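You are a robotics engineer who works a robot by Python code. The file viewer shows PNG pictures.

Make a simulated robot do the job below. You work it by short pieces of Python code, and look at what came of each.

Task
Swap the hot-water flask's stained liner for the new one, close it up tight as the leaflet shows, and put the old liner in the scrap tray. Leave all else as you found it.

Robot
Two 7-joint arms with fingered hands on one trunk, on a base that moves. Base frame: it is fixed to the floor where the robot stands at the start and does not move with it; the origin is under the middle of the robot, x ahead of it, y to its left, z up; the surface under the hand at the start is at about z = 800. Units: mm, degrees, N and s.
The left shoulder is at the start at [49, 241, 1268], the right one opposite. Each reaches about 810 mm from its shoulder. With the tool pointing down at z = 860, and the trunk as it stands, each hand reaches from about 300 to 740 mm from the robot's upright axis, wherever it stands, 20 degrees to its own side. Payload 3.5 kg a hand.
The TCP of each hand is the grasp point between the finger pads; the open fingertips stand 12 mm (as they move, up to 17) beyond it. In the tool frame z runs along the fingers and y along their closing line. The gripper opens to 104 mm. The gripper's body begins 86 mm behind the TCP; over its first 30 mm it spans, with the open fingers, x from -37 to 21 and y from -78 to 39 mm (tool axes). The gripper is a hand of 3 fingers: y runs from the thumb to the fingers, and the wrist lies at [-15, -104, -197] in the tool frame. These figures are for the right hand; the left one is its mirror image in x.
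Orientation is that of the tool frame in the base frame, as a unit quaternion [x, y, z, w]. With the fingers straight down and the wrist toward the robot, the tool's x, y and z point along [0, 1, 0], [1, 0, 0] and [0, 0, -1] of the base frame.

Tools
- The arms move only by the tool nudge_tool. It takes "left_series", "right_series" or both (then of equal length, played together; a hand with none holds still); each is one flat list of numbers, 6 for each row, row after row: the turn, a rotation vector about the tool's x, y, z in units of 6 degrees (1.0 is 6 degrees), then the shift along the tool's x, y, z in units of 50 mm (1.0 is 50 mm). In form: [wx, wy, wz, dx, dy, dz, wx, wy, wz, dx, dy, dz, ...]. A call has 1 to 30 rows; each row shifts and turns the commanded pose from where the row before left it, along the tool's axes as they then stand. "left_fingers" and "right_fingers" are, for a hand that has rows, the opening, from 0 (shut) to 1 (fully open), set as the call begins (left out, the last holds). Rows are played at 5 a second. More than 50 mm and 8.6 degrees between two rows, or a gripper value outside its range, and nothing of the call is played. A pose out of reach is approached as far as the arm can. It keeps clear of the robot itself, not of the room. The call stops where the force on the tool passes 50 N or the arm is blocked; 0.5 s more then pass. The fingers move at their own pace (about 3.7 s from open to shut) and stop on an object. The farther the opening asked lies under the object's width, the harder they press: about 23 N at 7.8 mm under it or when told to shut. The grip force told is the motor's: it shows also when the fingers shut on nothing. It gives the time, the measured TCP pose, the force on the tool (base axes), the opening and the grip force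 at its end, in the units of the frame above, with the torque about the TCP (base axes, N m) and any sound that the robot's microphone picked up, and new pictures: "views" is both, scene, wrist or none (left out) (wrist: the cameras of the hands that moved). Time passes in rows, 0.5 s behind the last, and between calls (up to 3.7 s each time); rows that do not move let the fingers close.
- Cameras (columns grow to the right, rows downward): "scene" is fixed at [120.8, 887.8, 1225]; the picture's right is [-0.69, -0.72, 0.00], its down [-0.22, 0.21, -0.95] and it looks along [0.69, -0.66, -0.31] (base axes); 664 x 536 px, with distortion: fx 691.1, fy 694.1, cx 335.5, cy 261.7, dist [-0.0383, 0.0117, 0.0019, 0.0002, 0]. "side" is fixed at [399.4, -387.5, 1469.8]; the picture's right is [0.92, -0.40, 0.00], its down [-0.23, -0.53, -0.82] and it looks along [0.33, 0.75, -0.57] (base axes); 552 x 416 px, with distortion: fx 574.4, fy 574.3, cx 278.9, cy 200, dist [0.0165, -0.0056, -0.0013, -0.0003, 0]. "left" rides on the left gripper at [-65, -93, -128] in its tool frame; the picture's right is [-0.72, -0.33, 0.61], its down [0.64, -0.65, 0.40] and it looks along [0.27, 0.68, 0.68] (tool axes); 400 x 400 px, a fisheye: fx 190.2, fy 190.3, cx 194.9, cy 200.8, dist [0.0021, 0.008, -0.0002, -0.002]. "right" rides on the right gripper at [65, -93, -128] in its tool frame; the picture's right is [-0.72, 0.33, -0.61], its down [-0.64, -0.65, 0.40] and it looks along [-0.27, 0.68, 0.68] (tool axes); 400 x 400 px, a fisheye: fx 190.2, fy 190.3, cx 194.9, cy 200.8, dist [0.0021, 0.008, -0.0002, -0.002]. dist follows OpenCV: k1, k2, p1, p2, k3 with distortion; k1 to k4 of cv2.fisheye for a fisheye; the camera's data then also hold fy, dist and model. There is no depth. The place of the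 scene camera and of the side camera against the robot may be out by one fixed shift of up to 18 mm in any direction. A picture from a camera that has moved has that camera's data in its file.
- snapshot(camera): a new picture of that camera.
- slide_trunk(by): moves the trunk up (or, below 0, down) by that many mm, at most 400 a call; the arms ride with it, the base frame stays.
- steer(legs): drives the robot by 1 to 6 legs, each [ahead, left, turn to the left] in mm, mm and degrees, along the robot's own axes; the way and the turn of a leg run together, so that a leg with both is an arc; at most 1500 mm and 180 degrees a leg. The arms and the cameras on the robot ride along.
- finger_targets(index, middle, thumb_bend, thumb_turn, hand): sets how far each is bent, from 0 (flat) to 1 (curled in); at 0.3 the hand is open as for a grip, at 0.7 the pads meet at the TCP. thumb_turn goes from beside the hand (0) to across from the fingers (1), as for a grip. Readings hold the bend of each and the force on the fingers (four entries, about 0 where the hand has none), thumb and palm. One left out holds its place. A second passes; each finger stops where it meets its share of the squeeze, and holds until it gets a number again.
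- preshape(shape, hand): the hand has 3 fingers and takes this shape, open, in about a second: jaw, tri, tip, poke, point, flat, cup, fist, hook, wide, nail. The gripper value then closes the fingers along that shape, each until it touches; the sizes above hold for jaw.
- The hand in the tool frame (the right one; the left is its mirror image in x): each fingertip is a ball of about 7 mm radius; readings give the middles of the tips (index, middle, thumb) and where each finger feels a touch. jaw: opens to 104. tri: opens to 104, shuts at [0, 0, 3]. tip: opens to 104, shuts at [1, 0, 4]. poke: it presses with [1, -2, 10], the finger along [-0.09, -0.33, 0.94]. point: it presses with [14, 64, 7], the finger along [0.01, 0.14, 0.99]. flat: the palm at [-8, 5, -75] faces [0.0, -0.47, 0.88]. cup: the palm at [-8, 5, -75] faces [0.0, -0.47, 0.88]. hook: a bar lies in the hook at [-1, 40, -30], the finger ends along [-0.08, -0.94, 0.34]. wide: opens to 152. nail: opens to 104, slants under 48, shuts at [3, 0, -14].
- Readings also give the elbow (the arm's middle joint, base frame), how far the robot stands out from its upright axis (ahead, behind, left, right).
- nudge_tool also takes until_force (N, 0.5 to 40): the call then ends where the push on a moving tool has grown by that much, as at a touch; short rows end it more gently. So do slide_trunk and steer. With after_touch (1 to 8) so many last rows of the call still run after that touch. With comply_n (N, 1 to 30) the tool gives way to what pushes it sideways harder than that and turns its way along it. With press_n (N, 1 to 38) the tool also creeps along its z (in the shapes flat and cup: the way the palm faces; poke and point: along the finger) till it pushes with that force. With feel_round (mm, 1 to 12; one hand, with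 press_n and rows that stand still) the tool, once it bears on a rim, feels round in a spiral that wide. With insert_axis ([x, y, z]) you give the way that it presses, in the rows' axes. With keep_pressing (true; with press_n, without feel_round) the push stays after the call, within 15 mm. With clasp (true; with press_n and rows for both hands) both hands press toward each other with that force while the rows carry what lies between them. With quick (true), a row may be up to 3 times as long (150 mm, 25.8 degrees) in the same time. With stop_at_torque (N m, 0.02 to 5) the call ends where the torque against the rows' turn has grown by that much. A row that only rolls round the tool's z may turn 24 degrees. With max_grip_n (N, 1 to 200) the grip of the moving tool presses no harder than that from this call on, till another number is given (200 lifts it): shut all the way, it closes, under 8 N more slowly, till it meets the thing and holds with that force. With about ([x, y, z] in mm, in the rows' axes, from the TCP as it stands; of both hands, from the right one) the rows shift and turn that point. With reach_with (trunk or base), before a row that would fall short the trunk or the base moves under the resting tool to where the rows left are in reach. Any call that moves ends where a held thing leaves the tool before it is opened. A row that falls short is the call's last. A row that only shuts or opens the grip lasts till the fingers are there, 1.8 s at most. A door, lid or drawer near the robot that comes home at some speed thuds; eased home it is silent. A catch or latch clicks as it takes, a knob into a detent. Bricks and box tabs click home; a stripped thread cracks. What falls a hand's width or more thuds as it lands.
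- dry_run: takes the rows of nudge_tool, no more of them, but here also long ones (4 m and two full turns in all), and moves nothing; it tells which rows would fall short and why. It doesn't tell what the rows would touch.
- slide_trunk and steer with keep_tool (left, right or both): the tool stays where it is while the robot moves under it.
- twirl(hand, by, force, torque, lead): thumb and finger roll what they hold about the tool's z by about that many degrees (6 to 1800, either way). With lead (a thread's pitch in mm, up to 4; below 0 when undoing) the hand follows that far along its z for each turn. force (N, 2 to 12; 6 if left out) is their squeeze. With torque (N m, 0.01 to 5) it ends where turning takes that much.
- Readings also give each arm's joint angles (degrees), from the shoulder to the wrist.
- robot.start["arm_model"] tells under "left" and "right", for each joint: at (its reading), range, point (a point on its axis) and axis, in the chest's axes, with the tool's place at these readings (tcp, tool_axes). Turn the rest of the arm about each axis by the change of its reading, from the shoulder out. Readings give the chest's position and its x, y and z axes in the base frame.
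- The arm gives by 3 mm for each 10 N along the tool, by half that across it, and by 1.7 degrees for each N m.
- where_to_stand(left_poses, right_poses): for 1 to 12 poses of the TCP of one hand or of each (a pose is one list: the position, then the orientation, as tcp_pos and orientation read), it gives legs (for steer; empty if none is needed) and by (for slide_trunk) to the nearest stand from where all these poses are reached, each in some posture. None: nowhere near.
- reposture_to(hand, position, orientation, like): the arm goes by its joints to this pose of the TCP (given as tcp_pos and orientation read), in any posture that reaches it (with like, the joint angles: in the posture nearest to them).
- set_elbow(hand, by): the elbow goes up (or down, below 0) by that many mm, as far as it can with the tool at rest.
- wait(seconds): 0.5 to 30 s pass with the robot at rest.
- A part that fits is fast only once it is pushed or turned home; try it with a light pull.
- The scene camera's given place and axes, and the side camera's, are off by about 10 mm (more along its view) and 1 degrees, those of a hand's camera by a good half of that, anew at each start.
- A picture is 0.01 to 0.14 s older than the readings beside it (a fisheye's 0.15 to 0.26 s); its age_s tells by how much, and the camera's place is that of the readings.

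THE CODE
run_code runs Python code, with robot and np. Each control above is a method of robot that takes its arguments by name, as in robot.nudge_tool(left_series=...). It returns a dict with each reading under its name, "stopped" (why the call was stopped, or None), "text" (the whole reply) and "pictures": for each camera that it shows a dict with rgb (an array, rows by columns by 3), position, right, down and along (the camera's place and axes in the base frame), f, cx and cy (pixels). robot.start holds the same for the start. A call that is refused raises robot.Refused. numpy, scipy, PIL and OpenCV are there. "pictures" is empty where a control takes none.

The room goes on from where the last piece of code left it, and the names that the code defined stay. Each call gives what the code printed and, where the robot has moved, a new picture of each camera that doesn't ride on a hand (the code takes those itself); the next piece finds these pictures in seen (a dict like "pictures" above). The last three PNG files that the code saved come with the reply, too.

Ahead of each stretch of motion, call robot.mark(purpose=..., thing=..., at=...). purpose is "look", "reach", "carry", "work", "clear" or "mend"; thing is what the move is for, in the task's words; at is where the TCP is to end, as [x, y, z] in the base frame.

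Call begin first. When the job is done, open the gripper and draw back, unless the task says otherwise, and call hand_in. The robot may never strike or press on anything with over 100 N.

Request:
begin()

```text
The code runs in /workdir/runs/start0.
t: 0.0
left_tcp_pos: [485.0, 280.8, 1068.0]
left_orientation: [0.707, 0.708, 0.0, 0.0]
left_ft_force: [0.1, -0.2, -0.5]
left_torque: [0.0, 0.03, -0.02]
left_grip_width: 103.7
left_finger_force: 0.0
left_shape: jaw
left_bend: [0.3, 0.3, 0.3, 0.97]
left_finger forces: [0.1, 0.1, 0.0, 0.0, 0.0, 0.0]
left_fingertips: [[-5.8, 58.1, 2.9], [11.3, 59.2, 3.5], [0.0, -58.9, 2.7]]
left_joint angles: [36.2, 25.5, -5.3, 121.1, 26.4, -110.4, 18.3]
left_elbow: [219.3, 367.4, 1050.8]
right_tcp_pos: [463.7, -88.9, 1131.1]
right_orientation: [0.707, 0.707, 0.0, 0.001]
right_ft_force: [0.8, 0.5, 0.3]
right_torque: [0.0, 0.01, -0.02]
right_grip_width: 103.5
right_finger_force: 0.0
right_shape: jaw
right_bend: [0.3, 0.3, 0.3, 0.97]
right_finger forces: [0.1, 0.0, 0.1, 0.0, 0.0, 0.0]
right_fingertips: [[5.4, 58.4, 2.8], [-10.9, 59.1, 3.8], [-0.2, -58.8, 2.4]]
right_joint angles: [72.4, 22.7, -52.8, 119.1, 42.1, -115.2, 66.4]
right_elbow: [323.6, -334.0, 1173.6]
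trunk travel left (down, up): [-364.0, 390.0]
robot x, y, heading: [-0.8, 1.6, -0.2]
stands out: [561.0, 240.0, 435.0, 405.0]
chest position: [28.7, 0.5, 1269.9]
chest axes: [[0.9966, 0.0, -0.082], [0.0, 1.0, 0.0], [0.082, 0.0, 0.9966]]
at 0 s; pictures: scene, side
```

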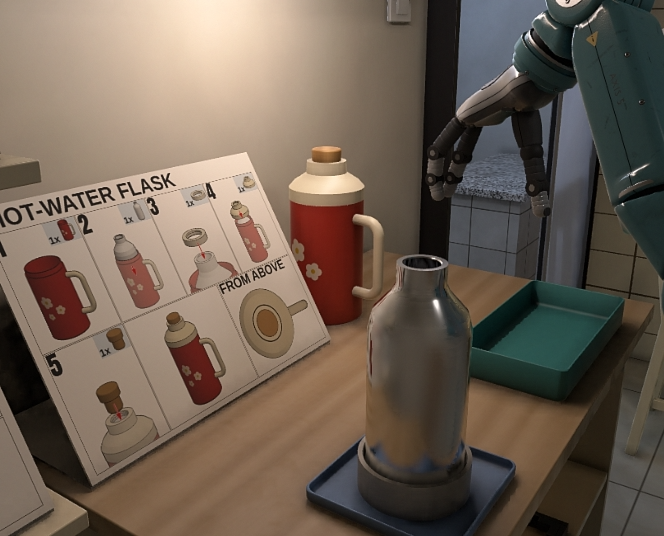

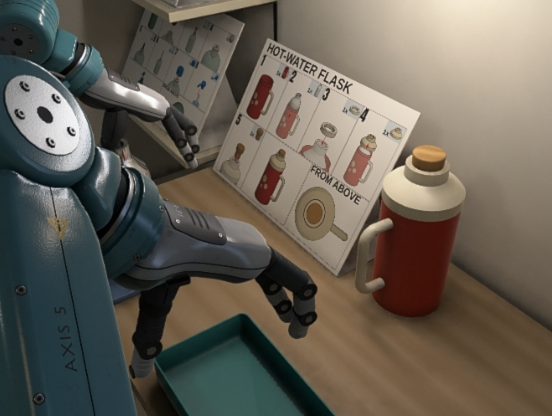

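```python
from PIL import Image
import cv2, json
print(robot.start.keys())
print(robot.start['text'])
print(json.dumps(robot.start['arm_model']) if isinstance(robot.start['arm_model'],(dict,list)) else robot.start['arm_model'])
P={}
for c in ['scene','side','left','right']:
    r=robot.snapshot(camera=c)
    P[c]=r['pictures'][c]
    print(c,{k:v for k,v in P[c].items() if k!='rgb'})
def save(img,name,s=2,box=None):
    im=Image.fromarray(img)
    if box: im=im.crop(box)
    im=im.resize((int(im.width*s),int(im.height*s)),Image.LANCZOS); im.save(name)
save(P['scene']['rgb'],'a.png',3.5,(0,130,340,500))
save(P['left']['rgb'],'b.png',2.5)
save(P['right']['rgb'],'c.png',2.5)
```

```text
dict_keys(['stopped', 'text', 't', 'left_tcp_pos', 'left_orientation', 'left_ft_force', 'left_torque', 'left_grip_width', 'left_finger_force', 'left_shape', 'left_bend', 'left_finger forces', 'left_fingertips', 'left_joint angles', 'left_elbow', 'right_tcp_pos', 'right_orientation', 'right_ft_force', 'right_torque', 'right_grip_width', 'right_finger_force', 'right_shape', 'right_bend', 'right_finger forces', 'right_fingertips', 'right_joint angles', 'right_elbow', 'trunk travel left (down, up)', 'robot x, y, heading', 'stands out', 'chest position', 'chest axes', 'pictures', 'arm_model'])
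t: 0.0
left_tcp_pos: [485.0, 280.8, 1068.0]
left_orientation: [0.707, 0.708, 0.0, 0.0]
left_ft_force: [0.1, -0.2, -0.5]
left_torque: [0.0, 0.03, -0.02]
left_grip_width: 103.7
left_finger_force: 0.0
left_shape: jaw
left_bend: [0.3, 0.3, 0.3, 0.97]
left_finger forces: [0.1, 0.1, 0.0, 0.0, 0.0, 0.0]
left_fingertips: [[-5.8, 58.1, 2.9], [11.3, 59.2, 3.5], [0.0, -58.9, 2.7]]
left_joint angles: [36.2, 25.5, -5.3, 121.1, 26.4, -110.4, 18.3]
left_elbow: [219.3, 367.4, 1050.8]
right_tcp_pos: [463.7, -88.9, 1131.1]
right_orientation: [0.707, 0.707, 0.0, 0.001]
right_ft_force: [0.8, 0.5, 0.3]
right_torque: [0.0, 0.01, -0.02]
right_grip_width: 103.5
right_finger_force: 0.0
right_shape: jaw
right_bend: [0.3, 0.3, 0.3, 0.97]
right_finger forces: [0.1, 0.0, 0.1, 0.0, 0.0, 0.0]
right_fingertips: [[5.4, 58.4, 2.8], [-10.9, 59.1, 3.8], [-0.2, -58.8, 2.4]]
right_joint angles: [72.4, 22.7, -52.8, 119.1, 42.1, -115.2, 66.4]
right_elbow: [323.6, -334.0, 1173.6]
trunk travel left (down, up): [-364.0, 390.0]
robot x, y, heading: [-0.8, 1.6, -0.2]
stands out: [561.0, 240.0, 435.0, 405.0]
chest position: [28.7, 0.5, 1269.9]
chest axes: [[0.9966, 0.0, -0.082], [0.0, 1.0, 0.0], [0.082, 0.0, 0.9966]]
{"left": {"at": [36.17, 25.47, -5.31, 121.13, 26.44, -110.39, 18.27], "range": [[-66.0, 170.0], [-23.0, 147.0], [-147.0, 147.0], [2.0, 144.0], [-164.0, 164.0], [-115.0, 115.0], [-172.0, 172.0]], "point": [[20.0, 173.5, 0.0], [20.0, 240.5, 0.0], [68.2, 279.4, -65.9], [204.5, 367.8, -203.8], [268.4, 351.0, -137.6], [350.3, 295.4, 23.8], [386.9, 295.4, -17.3]], "axis": [[0.0, -1.0, 0.0], [0.8073, 0.0, 0.5902], [-0.5328, -0.4301, 0.7288], [0.178, -0.8989, -0.4003], [-0.4327, 0.2939, -0.8523], [-0.234, -0.9496, -0.2086], [-0.6653, 0.0, 0.7466]], "slides": [false, false, false, false, false, false, false], "tcp":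 [470.6, 280.3, -164.3], "tool_axes": [[-0.0001, 1.0, 0.0], [0.9966, 0.0001, 0.082], [0.082, 0.0, -0.9966]]}, "right": {"at": [72.38, 22.65, -52.76, 119.1, 42.1, -115.16, 66.36], "range": [[-66.0, 170.0], [-23.0, 147.0], [-147.0, 147.0], [2.0, 144.0], [-164.0, 164.0], [-115.0, 115.0], [-172.0, 172.0]], "point": [[20.0, -173.5, 0.0], [20.0, -240.5, 0.0], [99.6, -275.4, -25.3], [298.9, -335.6, -70.4], [326.6, -261.1, -20.8], [324.2, -104.1, 84.9], [360.8, -104.1, 43.9]], "axis": [[0.0, -1.0, 0.0], [-0.3028, 0.0, -0.9531], [0.8795, -0.3852, -0.2794], [0.0189, -0.5585, 0.8293], [-0.0123, 0.8293, 0.5587], [0.6843, -0.4004, 0.6094], [0.6651, 0.0002, -0.7467]], "slides": [false, false, false, false, false, false, false], "tcp": [444.4, -89.0, -103.1], "tool_axes": [[-0.0006, 1.0, -0.0003], [0.9966, 0.0006, 0.0818], [0.0818, -0.0002, -0.9966]]}}
scene {'position': array([ 120.8,  887.8, 1225. ]), 'right': array([-0.6892, -0.7245,  0.    ]), 'down': array([-0.2221,  0.2113, -0.9519]), 'along': array([ 0.6897, -0.6561, -0.3065]), 'f': 691.1, 'cx': 335.5, 'cy': 261.7, 'fy': 694.1, 'dist': array([-0.0383,  0.0117,  0.0019,  0.0002,  0.    ]), 'model': 'radial', 'age_s': 0.023}
side {'position': array([ 399.4, -387.5, 1469.8]), 'right': array([ 0.9157, -0.4019,  0.    ]), 'down': array([-0.2307, -0.5257, -0.8188]), 'along': array([ 0.329 ,  0.7498, -0.5741]), 'f': 574.4, 'cx': 278.9, 'cy': 200.0, 'fy': 574.3, 'dist': array([ 0.0165, -0.0056, -0.0013, -0.0003,  0.    ]), 'model': 'radial', 'age_s': 0.039}
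left {'position': array([ 391. ,  215.3, 1195.9]), 'right': array([-0.3258, -0.7197, -0.6131]), 'down': array([-0.6531,  0.6403, -0.4044]), 'along': array([ 0.6837,  0.2686, -0.6786]), 'f': 190.2, 'cx': 194.9, 'cy': 200.8, 'fy': 190.3, 'dist': array([ 0.0021,  0.008 , -0.0002, -0.002 ]), 'model': 'fisheye', 'age_s': 0.202}
right {'position': array([ 371. ,  -24.8, 1259.4]), 'right': array([ 0.3257, -0.7188,  0.6142]), 'down': array([-0.6524, -0.6411, -0.4042]), 'along': array([ 0.6843, -0.2691, -0.6777]), 'f': 190.2, 'cx': 194.9, 'cy': 200.8, 'fy': 190.3, 'dist': array([ 0.0021,  0.008 , -0.0002, -0.002 ]), 'model': 'fisheye', 'age_s': 0.176}
at 0 s; pictures: a.png, b.png, c.png
```

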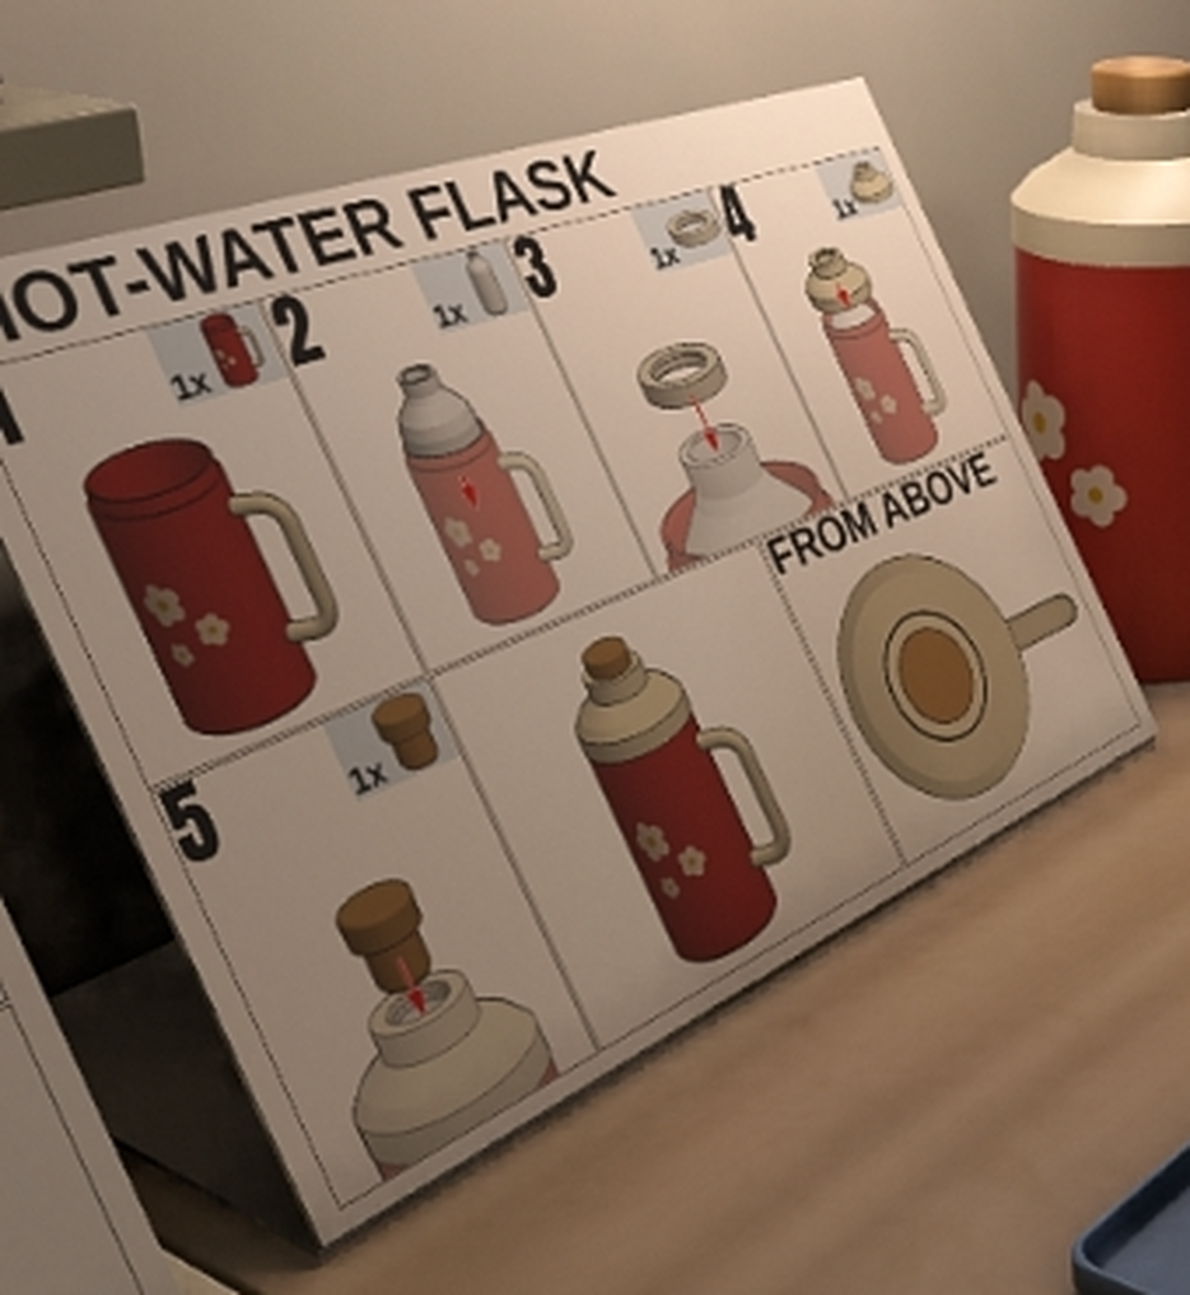

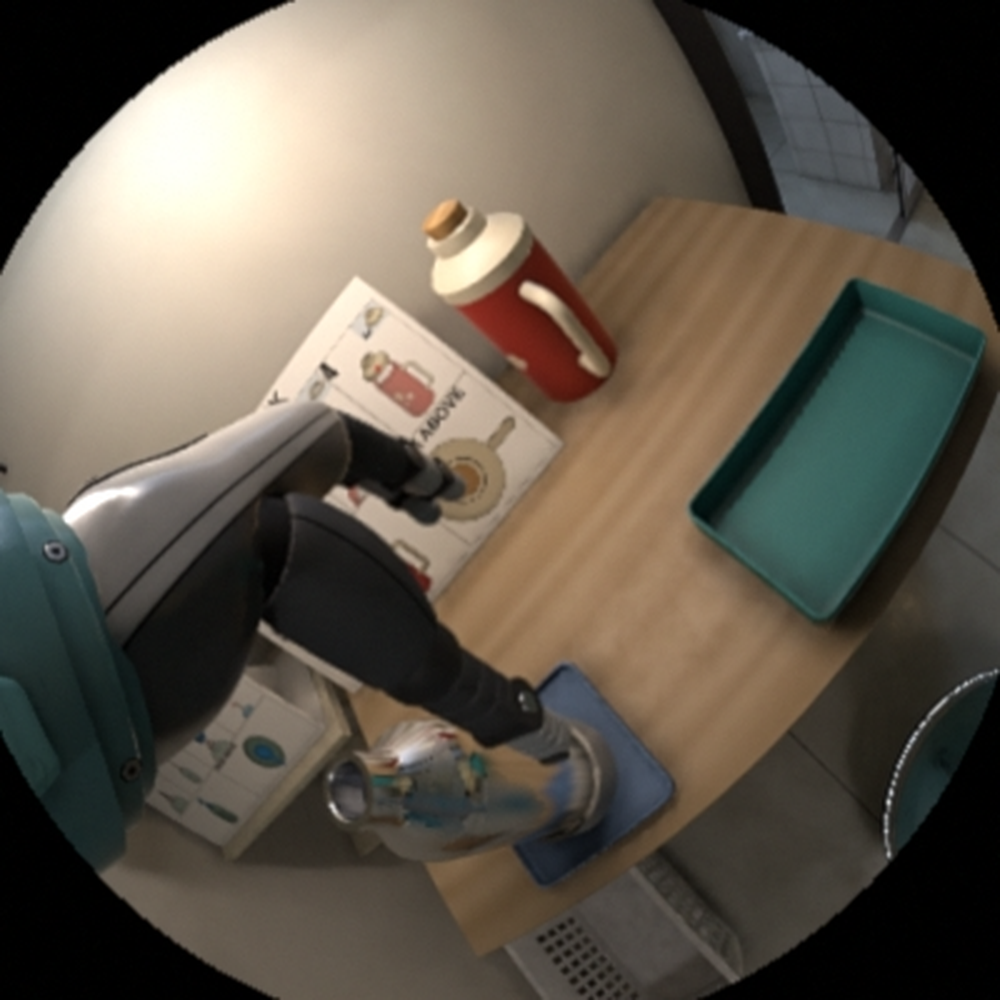

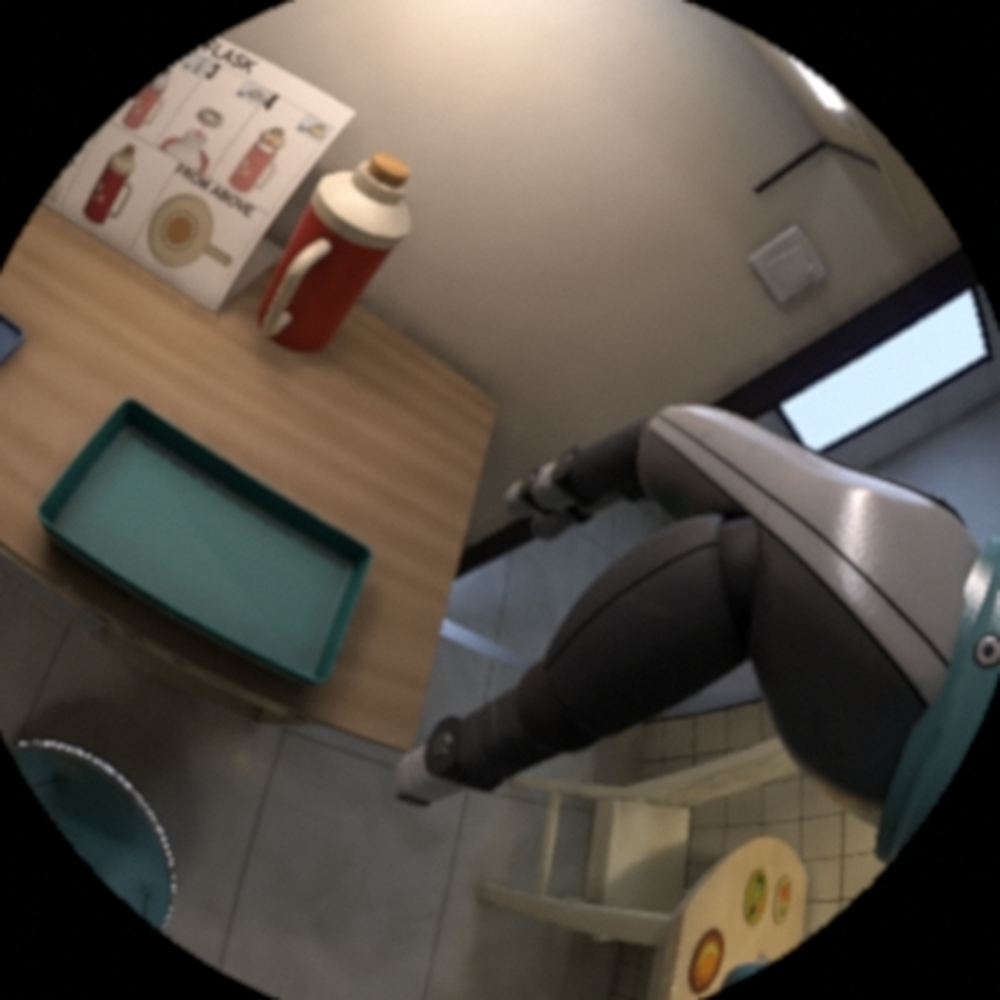

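```python
def avg(c,n=6):
    ims=[robot.snapshot(camera=c)['pictures'][c] for _ in range(n)]
    p=dict(ims[-1]); p['rgb']=np.mean([i['rgb'].astype(float) for i in ims],0).round().astype(np.uint8); return p
for c in P: P[c]=avg(c)
P0={c:dict(P[c]) for c in P}
from PIL import ImageDraw
def zoom(p,name,box,s=5,step=10,pts=None,lines=None,gain=1.0):
    a=np.clip(p['rgb'].astype(float)*gain,0,255).astype(np.uint8)
    im=Image.fromarray(a).crop(box); im=im.resize((int(im.width*s),int(im.height*s)),Image.BICUBIC)
    d=ImageDraw.Draw(im)
    T=lambda u,v:((u+0.5-box[0])*s,(v+0.5-box[1])*s)
    if step:
        for u in range((box[0]//step+1)*step,box[2],step):
            x,_=T(u,0); d.line([(x,0),(x,8)],fill=(0,255,0)); 
            if u%(2*step)==0: d.text((x-8,9),str(u),fill=(0,255,0))
        for v in range((box[1]//step+1)*step,box[3],step):
            _,y=T(0,v); d.line([(0,y),(8,y)],fill=(0,255,0)); 
            if v%(2*step)==0: d.text((10,y-5),str(v),fill=(0,255,0))
    if pts is not None:
        for q in pts:
            x,y=T(*q); d.ellipse([x-1,y-1,x+1,y+1],fill=(0,255,255))
    if lines is not None:
        for L in lines:
            d.line([T(*q) for q in L],fill=(0,255,255))
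    im.save(name)
zoom(P['scene'],'a.png',(270,130,410,340),6)
zoom(P['side'],'b.png',(340,130,490,330),6)
zoom(P['scene'],'c.png',(295,240,530,536),4)
```

```text
at 0 s; pictures: a.png, b.png, c.png
```

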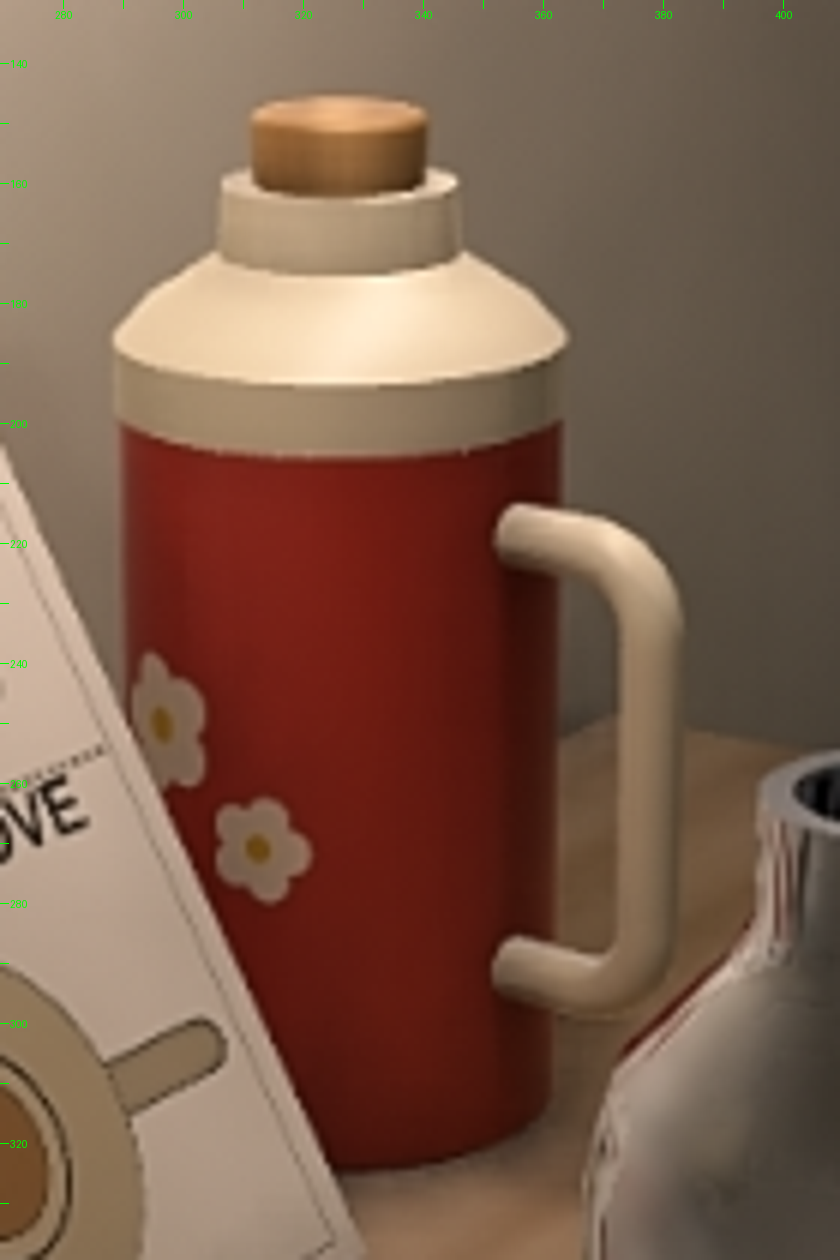

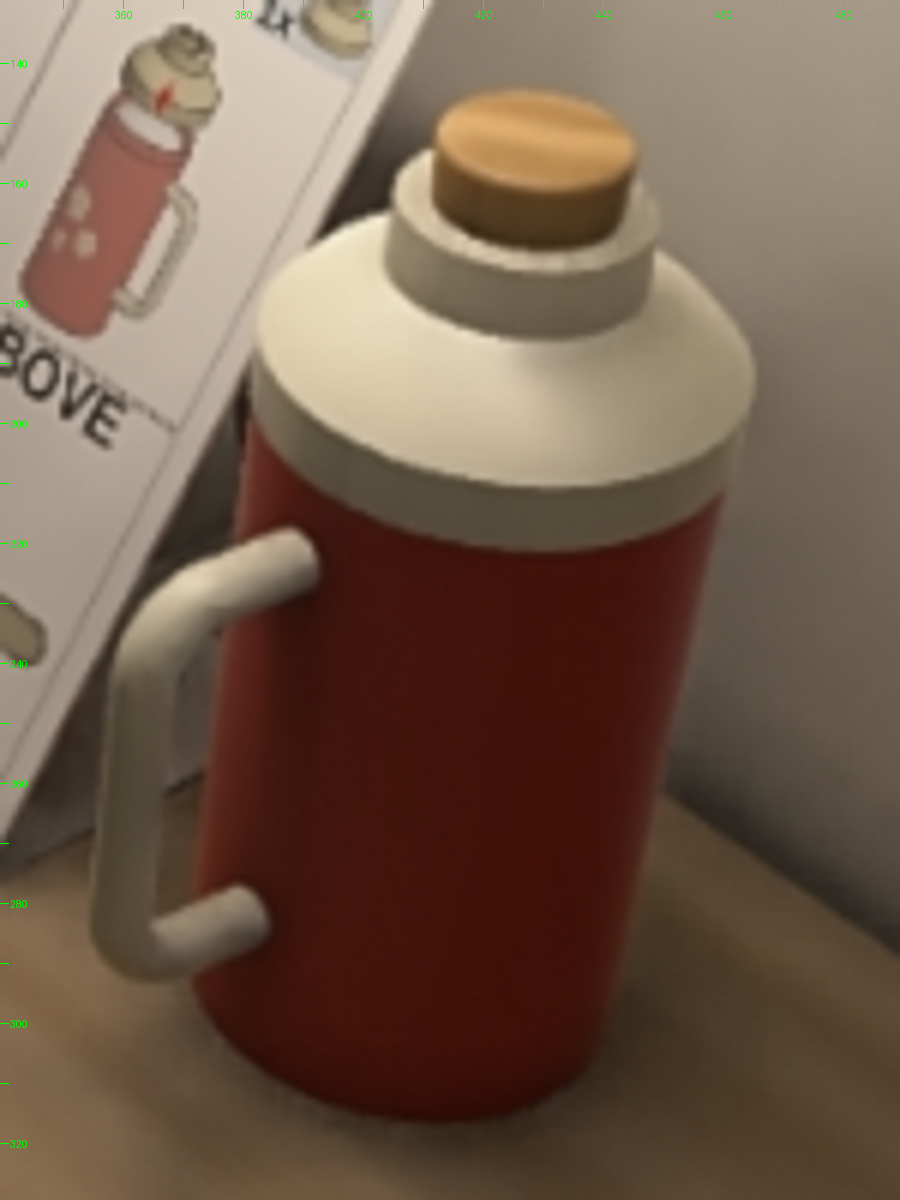

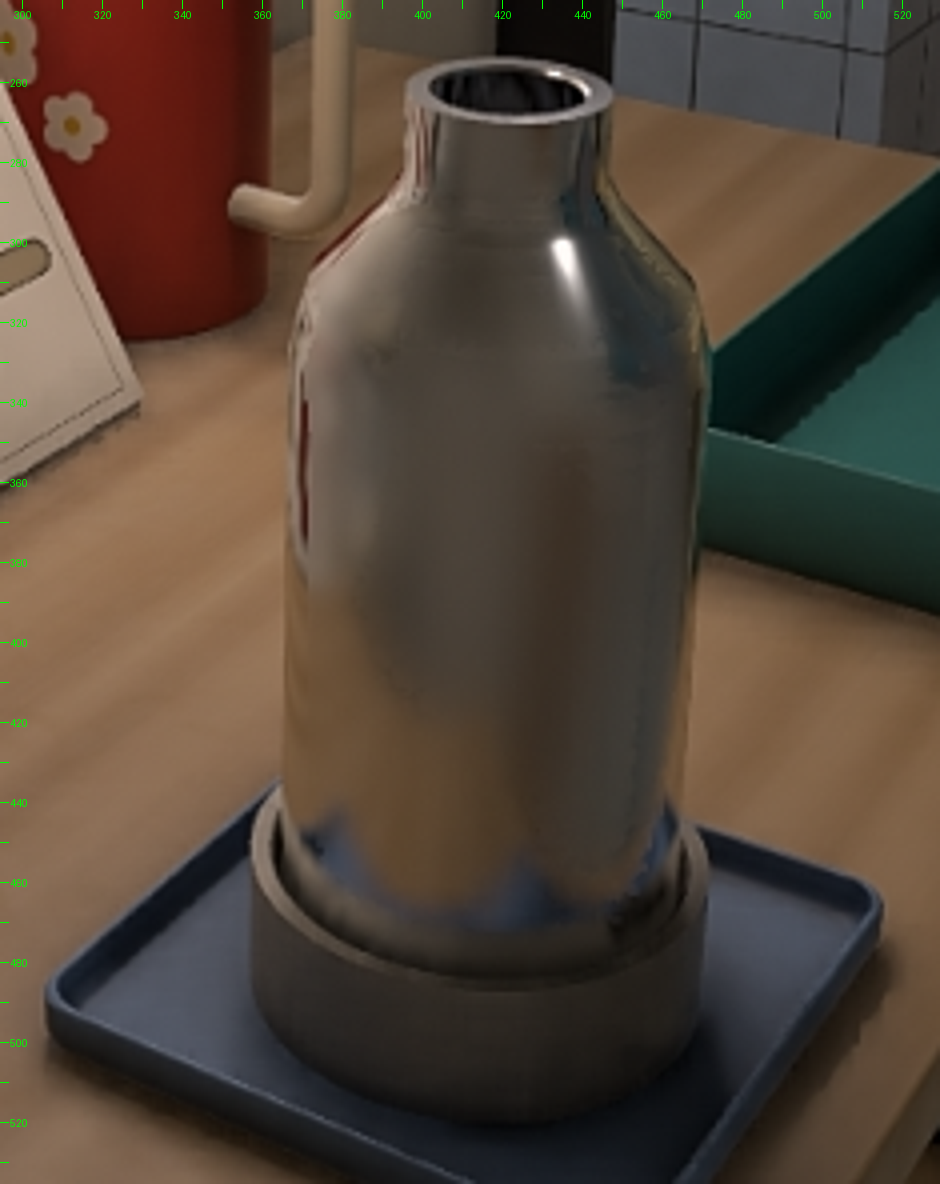

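```python
from scipy.spatial.transform import Rotation as Rot
from scipy.optimize import least_squares
np.set_printoptions(precision=2,suppress=True,linewidth=150)
def camR(p):
    M=np.array([p['right'],p['down'],p['along']],float).T
    U,_,V=np.linalg.svd(M); return U@V
def K(p): return np.array([[p['f'],0,p['cx']],[0,p['fy'],p['cy']],[0,0,1]])
def ray(p,u,v):
    pt=np.array([[[u,v]]],float)
    if p['model']=='fisheye': n=cv2.fisheye.undistortPoints(pt,K(p),np.array(p['dist'],float))[0,0]
    else: n=cv2.undistortPoints(pt,K(p),np.array(p['dist'],float))[0,0]
    d=camR(p)@np.array([n[0],n[1],1]); return np.array(p['position'],float),d/np.linalg.norm(d)
def proj(p,X):
    X=np.atleast_2d(np.array(X,float)); c=(X-np.array(p['position']))@camR(p)
    if p['model']=='fisheye':
        r=np.hypot(c[:,0],c[:,1]); th=np.arctan2(r,c[:,2]); k=p['dist']
        td=th*(1+k[0]*th**2+k[1]*th**4+k[2]*th**6+k[3]*th**8)
        return np.c_[p['f']*td*c[:,0]/r+p['cx'],p['fy']*td*c[:,1]/r+p['cy']]
    return cv2.projectPoints(c,np.zeros(3),np.zeros(3),K(p),np.array(p['dist'],float))[0][:,0]
def tri(obs):
    A=np.zeros((3,3));b=np.zeros(3);R=[ray(*o) for o in obs]
    for o,d in R:
        M=np.eye(3)-np.outer(d,d);A+=M;b+=M@o
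    X=np.linalg.solve(A,b); return X,[round(np.linalg.norm(np.cross(X-o,d)),1) for o,d in R]
def onz(p,u,v,z):
    o,d=ray(p,u,v); return o+d*(z-o[2])/d[2]
S,D,L,R_=P['scene'],P['side'],P['left'],P['right']
h=lambda x,y:(x/2.5-.5,y/2.5-.5)
print('cork top',tri([(S,326,148.5),(D,428.5,153),(L,*h(441,216)),(R_,*h(391,166))]))
print('cork top fixed',tri([(S,326,148.5),(D,428.5,153)]))
print('liner top',tri([(S,421.7,262),(L,*h(348,793))]))
print('tray c1 (far left)',tri([(D,244,314),(L,*h(691,508)),(R_,*h(131,400))]))
print('tray c2 (near left)',tri([(S,566,373),(L,*h(823,619)),(R_,*h(41,513))]))
print('tray c3 (far right)',tri([(S,532,280),(L,*h(855,279)),(R_,*h(371,549))]))
print('tray c4 (near right)',tri([(S,625,297),(L,*h(985,332)),(R_,*h(322,683))]))
print('leaflet corner bottom',tri([(S,330,341),(D,336,276),(L,*h(564,443)),(R_,*h(217,310))]))
print('leaflet corner top',tri([(S,246,152),(D,420,113),(L,*h(357,277)),(R_,*h(355,112))]))
print('table far right',tri([(S,378,250),(L,*h(657,198)),(R_,*h(497,402))]))
print('table near right',tri([(S,656,304),(R_,*h(410,750))]))
print('handle top root',tri([(S,356,218),(D,388,222),(L,*h(527,290)),(R_,*h(323,247))]))
print('handle bot root',tri([(S,355,290),(D,380,282),(L,*h(586,360)),(R_,*h(285,318))]))
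print('handle top elbow',tri([(S,377,228),(D,364,236)]))
print('handle bot elbow',tri([(S,375,291),(D,361,286)]))
for n,q in dict(b1=(566,664),b2=(676,790),b3=(545,886)).items(): print(n,onz(L,*h(*q),810))
for n,q in dict(edge1=(478,955),edge2=(800,715),edge3=(930,540)).items(): print(n,onz(L,*h(*q),800))
print(onz(S,93,487,800),onz(D,212,168,800))
zoom(P['left'],'a.png',(160,70,260,170),9)
zoom(P['right'],'b.png',(90,50,190,150),9)
zoom(P['left'],'c.png',(120,250,280,370),6)
```

```text
cork top (array([ 880.97,  178.09, 1057.87]), [np.float64(11.3), np.float64(4.3), np.float64(1.1), np.float64(7.5)])
cork top fixed (array([ 882.4 ,  177.83, 1061.31]), [np.float64(7.7), np.float64(7.7)])
liner top (array([ 472.66,  439.19, 1034.02]), [np.float64(11.9), np.float64(11.9)])
tray c1 (far left) (array([591.52, 197.59, 824.75]), [np.float64(6.9), np.float64(3.8), np.float64(10.3)])
tray c2 (near left) (array([448.95, 171.9 , 842.21]), [np.float64(20.8), np.float64(3.2), np.float64(17.8)])
tray c3 (far right) (array([652.6 , -92.95, 837.68]), [np.float64(25.3), np.float64(5.7), np.float64(19.6)])
tray c4 (near right) (array([ 504.36, -115.3 ,  847.66]), [np.float64(24.5), np.float64(2.4), np.float64(24.5)])
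leaflet corner bottom (array([787.07, 253.78, 794.91]), [np.float64(14.8), np.float64(5.9), np.float64(0.8), np.float64(11.1)])
leaflet corner top (array([ 939.43,  287.59, 1060.49]), [np.float64(7.9), np.float64(5.9), np.float64(1.9), np.float64(5.7)])
table far right (array([1062.68, -137.67,  793.47]), [np.float64(10.4), np.float64(5.3), np.float64(14.2)])
table near right (array([ 503.82, -242.74,  806.13]), [np.float64(23.4), np.float64(23.4)])
handle top root (array([820.5 , 170.29, 957.89]), [np.float64(14.3), np.float64(3.8), np.float64(0.3), np.float64(11.0)])
handle bot root (array([818.54, 168.88, 840.74]), [np.float64(18.1), np.float64(5.0), np.float64(1.2), np.float64(14.0)])
handle top elbow (array([782.4 , 165.64, 953.78]), [np.float64(10.1), np.float64(10.1)])
handle bot elbow (array([785.81, 163.04, 854.8 ]), [np.float64(10.1), np.float64(10.1)])
b1 [556.05 370.41 810.  ]
b2 [406.32 334.79 810.  ]
b3 [376.58 481.64 810.  ]
edge1 [323.88 597.48 800.  ]
edge2 [402.94 224.11 800.  ]
edge3 [437.46  56.97 800.  ]
[713.45 659.91 800.  ] [697.58 659.1  800.  ]
at 0 s; pictures: a.png, b.png, c.png
```

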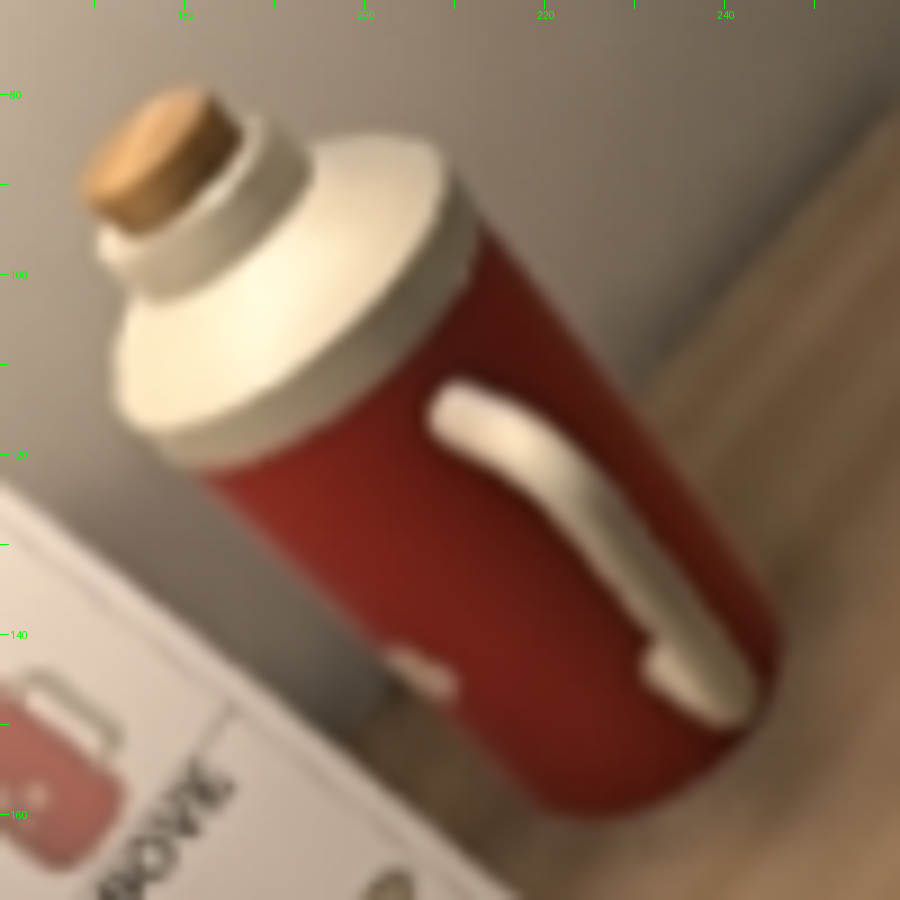

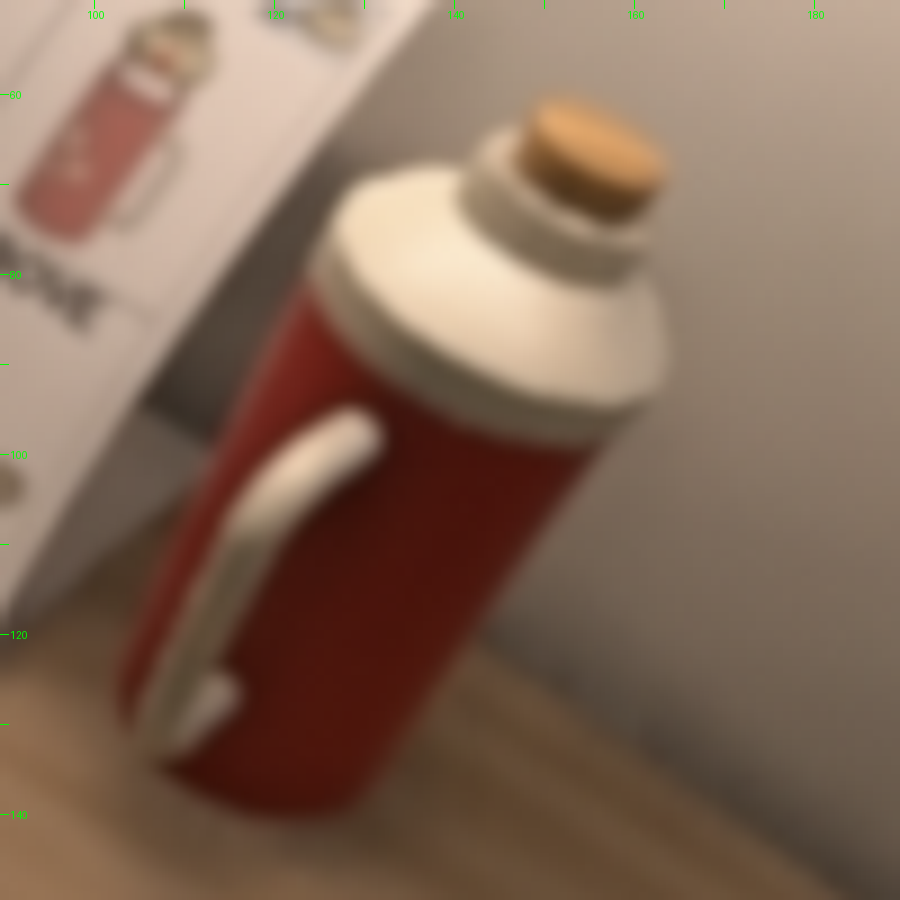

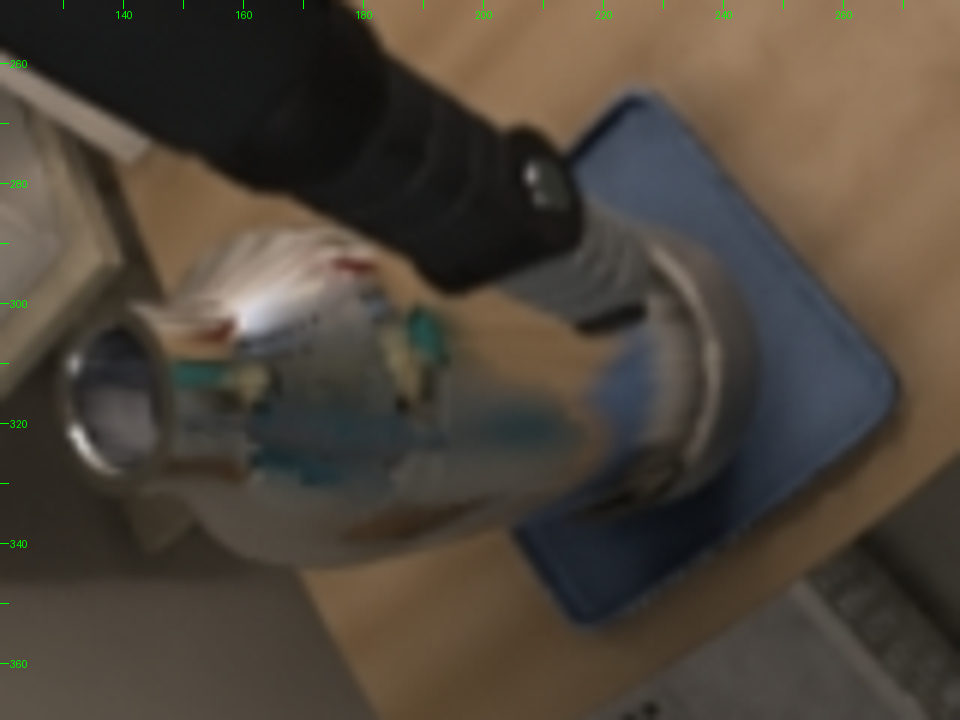

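```python
st=robot.start
def pose(r,hd): return np.array(r[hd+'_tcp_pos'],float),Rot.from_quat(r[hd+'_orientation'])
def tips(r,hd):
    p,R=pose(r,hd); return p+R.apply(np.array(r[hd+'_fingertips']))
tl,tr=tips(st,'left'),tips(st,'right')
print(proj(S,tl),proj(S,tr),proj(D,tl),proj(D,tr),proj(L,tl),proj(R_,tr),sep='\n')
zoom(S,'a.png',(410,120,580,240),6,pts=proj(S,tl),gain=1.6)
zoom(D,'b.png',(110,120,330,400),4,pts=np.r_[proj(D,tl),proj(D,tr)],gain=1.6)
zoom(L,'c1.png',(140,160,260,330),5,pts=proj(L,tl),gain=1.5)
zoom(R_,'c2.png',(140,160,260,330),5,pts=proj(R_,tr),gain=1.5)
def hcat(names,out):
    ims=[Image.open(n) for n in names]; W=sum(i.width for i in ims);H=max(i.height for i in ims)
    o=Image.new('RGB',(W,H));x=0
    for i in ims:o.paste(i,(x,0));x+=i.width
    o.save(out)
    import os
    for n in names: os.remove(n)
hcat(['c1.png','c2.png'],'c.png')
```

```text
[[477.52 195.5 ]
 [467.18 198.27]
 [575.42 215.61]]
[[645.4  114.6 ]
 [649.74 114.49]
 [738.34 121.78]]
[[179.18 162.88]
 [176.6  157.15]
 [ 89.56 179.57]]
[[266.77 313.09]
 [275.59 327.62]
 [122.01 365.4 ]]
[[183.63 193.38]
 [173.12 202.86]
 [223.51 296.11]]
[[204.88 193.5 ]
 [214.67 202.93]
 [164.12 296.87]]
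at 0 s; pictures: a.png, b.png, c.png
```

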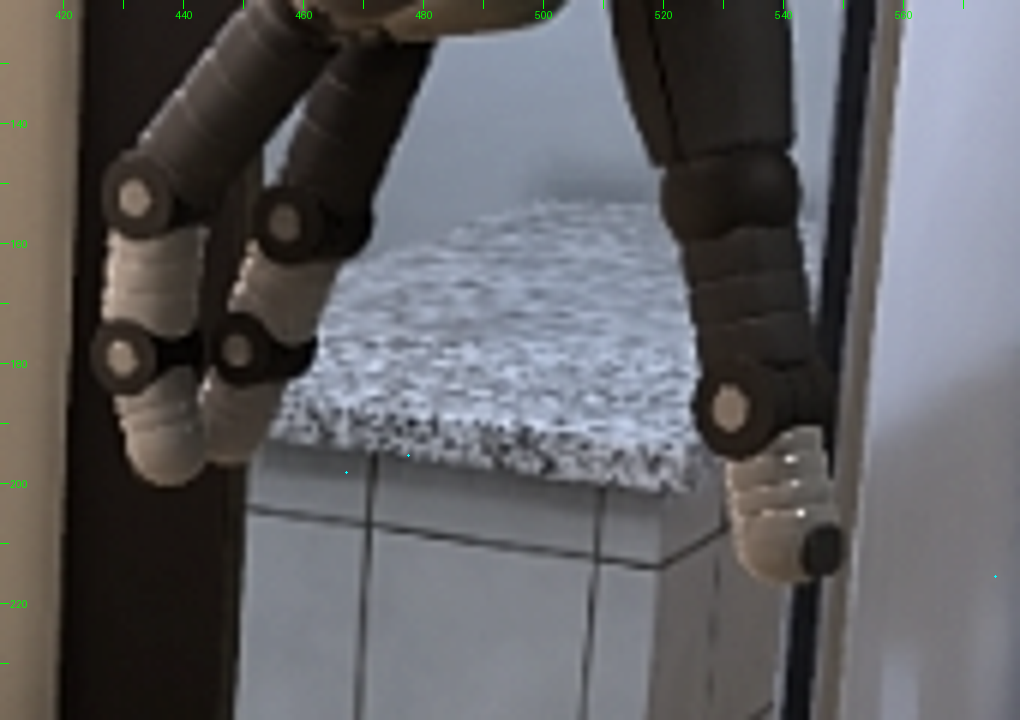

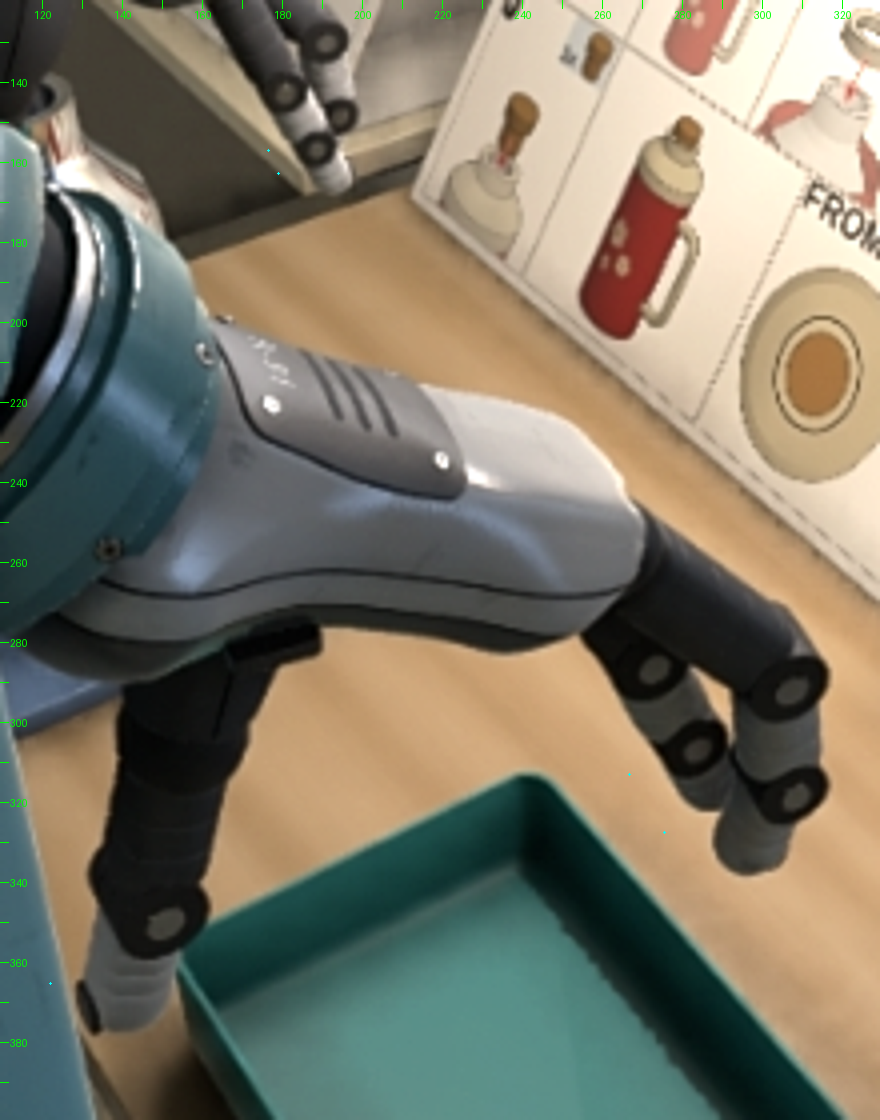

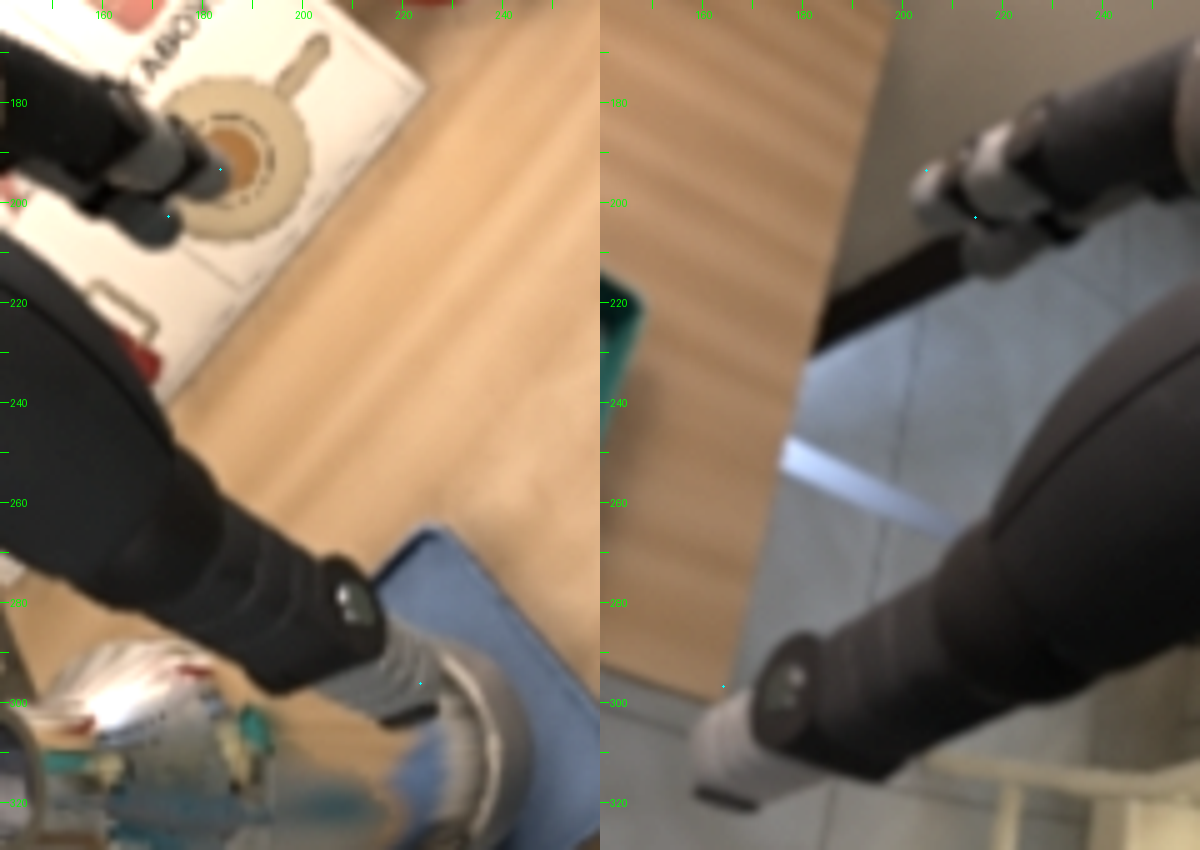

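```python
CAMS=['scene','side','left','right']
cal={c:np.zeros(6) for c in CAMS}
def fix(p,c,x=None):
    x=cal[c] if x is None else x
    q=dict(p); R=camR(p); q['position']=np.array(p['position'])+R@x[:3]
    R2=R@Rot.from_rotvec(np.radians(x[3:])).as_matrix(); q['right'],q['down'],q['along']=R2.T; return q
known=[] # (cam,pic,u,v,X,sigma)
for X,uv in zip(tl,[(448.5,190.5),(437.5,193.7),(540,209)]): known.append(('scene',S,*uv,X,1))
known.append(('side',D,193,163.5,tl[0],1))
for X,uv in zip(tr,[(286.5,314),(297,329.5),(141,368)]): known.append(('side',D,*uv,X,1.2))
for X,uv in zip(tl,[(180.7,194.7),(170.5,204),(219.5,295.5)]): known.append(('left',L,*uv,X,1))
for X,uv in zip(tr,[(207,199.5),(217.5,209.5),(166,310)]): known.append(('right',R_,*uv,X,1))
s_,d_,l_,r_=[(c,P0[c]) for c in CAMS]
free={
'cork':[(*s_,326,148.5),(*d_,428.5,153),(*l_,175.7,85.5),(*r_,156,65.8)],
'liner':[(*s_,421.7,262),(*l_,138.3,316),(*d_,119,145)],
'c1':[(*d_,242.5,312.8),(*l_,*h(691,508)),(*r_,*h(131,400))],
'c2':[(*s_,566,373),(*l_,*h(823,619)),(*r_,*h(41,513)),(*d_,154,359)],
'c3':[(*s_,532,280),(*l_,*h(855,279)),(*r_,*h(371,549))],
'c4':[(*s_,625,297),(*l_,*h(985,332)),(*r_,*h(322,683))],
'lb':[(*s_,330,341),(*d_,336,276),(*l_,225,177.3),(*r_,*h(217,310))],
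'lt':[(*s_,246,152),(*d_,420,113),(*l_,*h(357,277)),(*r_,*h(355,112))],
'lb2':[(*s_,92,485),(*d_,212,167.5),(*l_,141.5,276)],
'tfr':[(*s_,378,250),(*l_,*h(657,198)),(*r_,*h(497,402))],
'tnr':[(*s_,656,304),(*r_,*h(410,750))],
'hr1':[(*s_,355,218),(*d_,389,222),(*l_,209.5,115.2),(*r_,129,97.5)],
'hr2':[(*s_,354,290),(*d_,381,282),(*l_,233,143),(*r_,114,126.5)],
}
def bundle():
    names=list(free); X0=[tri([(fix(p,c),u,v) for c,p,u,v in free[n]])[0] for n in names]
    def res(z):
        cs={c:z[6*i:6*i+6] for i,c in enumerate(CAMS)}; out=[]
        for c in CAMS: out+=list(cs[c]/(np.array([12,12,15,.8,.8,.8]) if c in('scene','side') else np.array([4,4,5,.5,.5,.5])))
        for c,p,u,v,X,sg in known: out+=list((proj(fix(p,c,cs[c]),X)[0]-[u,v])/sg)
        for j,n in enumerate(names):
            for c,p,u,v in free[n]: out+=list((proj(fix(p,c,cs[c]),z[24+3*j:27+3*j])[0]-[u,v])/(1.0 if c in('scene','side') else .6))
        return np.array(out)
    s=least_squares(res,np.r_[np.concatenate([cal[c] for c in CAMS]),np.concatenate(X0)],loss='soft_l1')
    for i,c in enumerate(CAMS): cal[c]=s.x[6*i:6*i+6]; print(c,cal[c])
    print('rms',np.sqrt(np.mean(s.fun**2)),np.abs(s.fun).max())
    return {n:s.x[24+3*j:27+3*j] for j,n in enumerate(names)}
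W=bundle()
for n in W: print(n,W[n])
```

```text
scene [ 23.59   2.36 -13.48  -0.18   0.36   0.85]
side [-14.32   3.88   8.5    0.44  -0.31  -0.25]
left [ 2.39 -2.2  -5.24 -0.2   0.41  0.76]
right [-0.97 -5.73  7.24  0.42 -0.39  0.01]
rms 0.8371460454324772 5.767595096307133
cork [ 847.63  170.78 1066.48]
liner [ 460.19  422.2  1036.58]
c1 [575.81 192.29 848.53]
c2 [438.78 167.95 841.77]
c3 [632.87 -88.4  845.77]
c4 [ 492.51 -116.16  846.69]
lb [763.7  248.65 807.81]
lt [ 905.99  276.07 1068.63]
lb2 [678.03 654.87 812.49]
tfr [1014.26 -124.04  811.64]
tnr [ 491.59 -244.03  799.35]
hr1 [793.51 165.41 969.57]
hr2 [794.56 165.57 854.35]
at 0 s; pictures: none, as the robot has not moved
```

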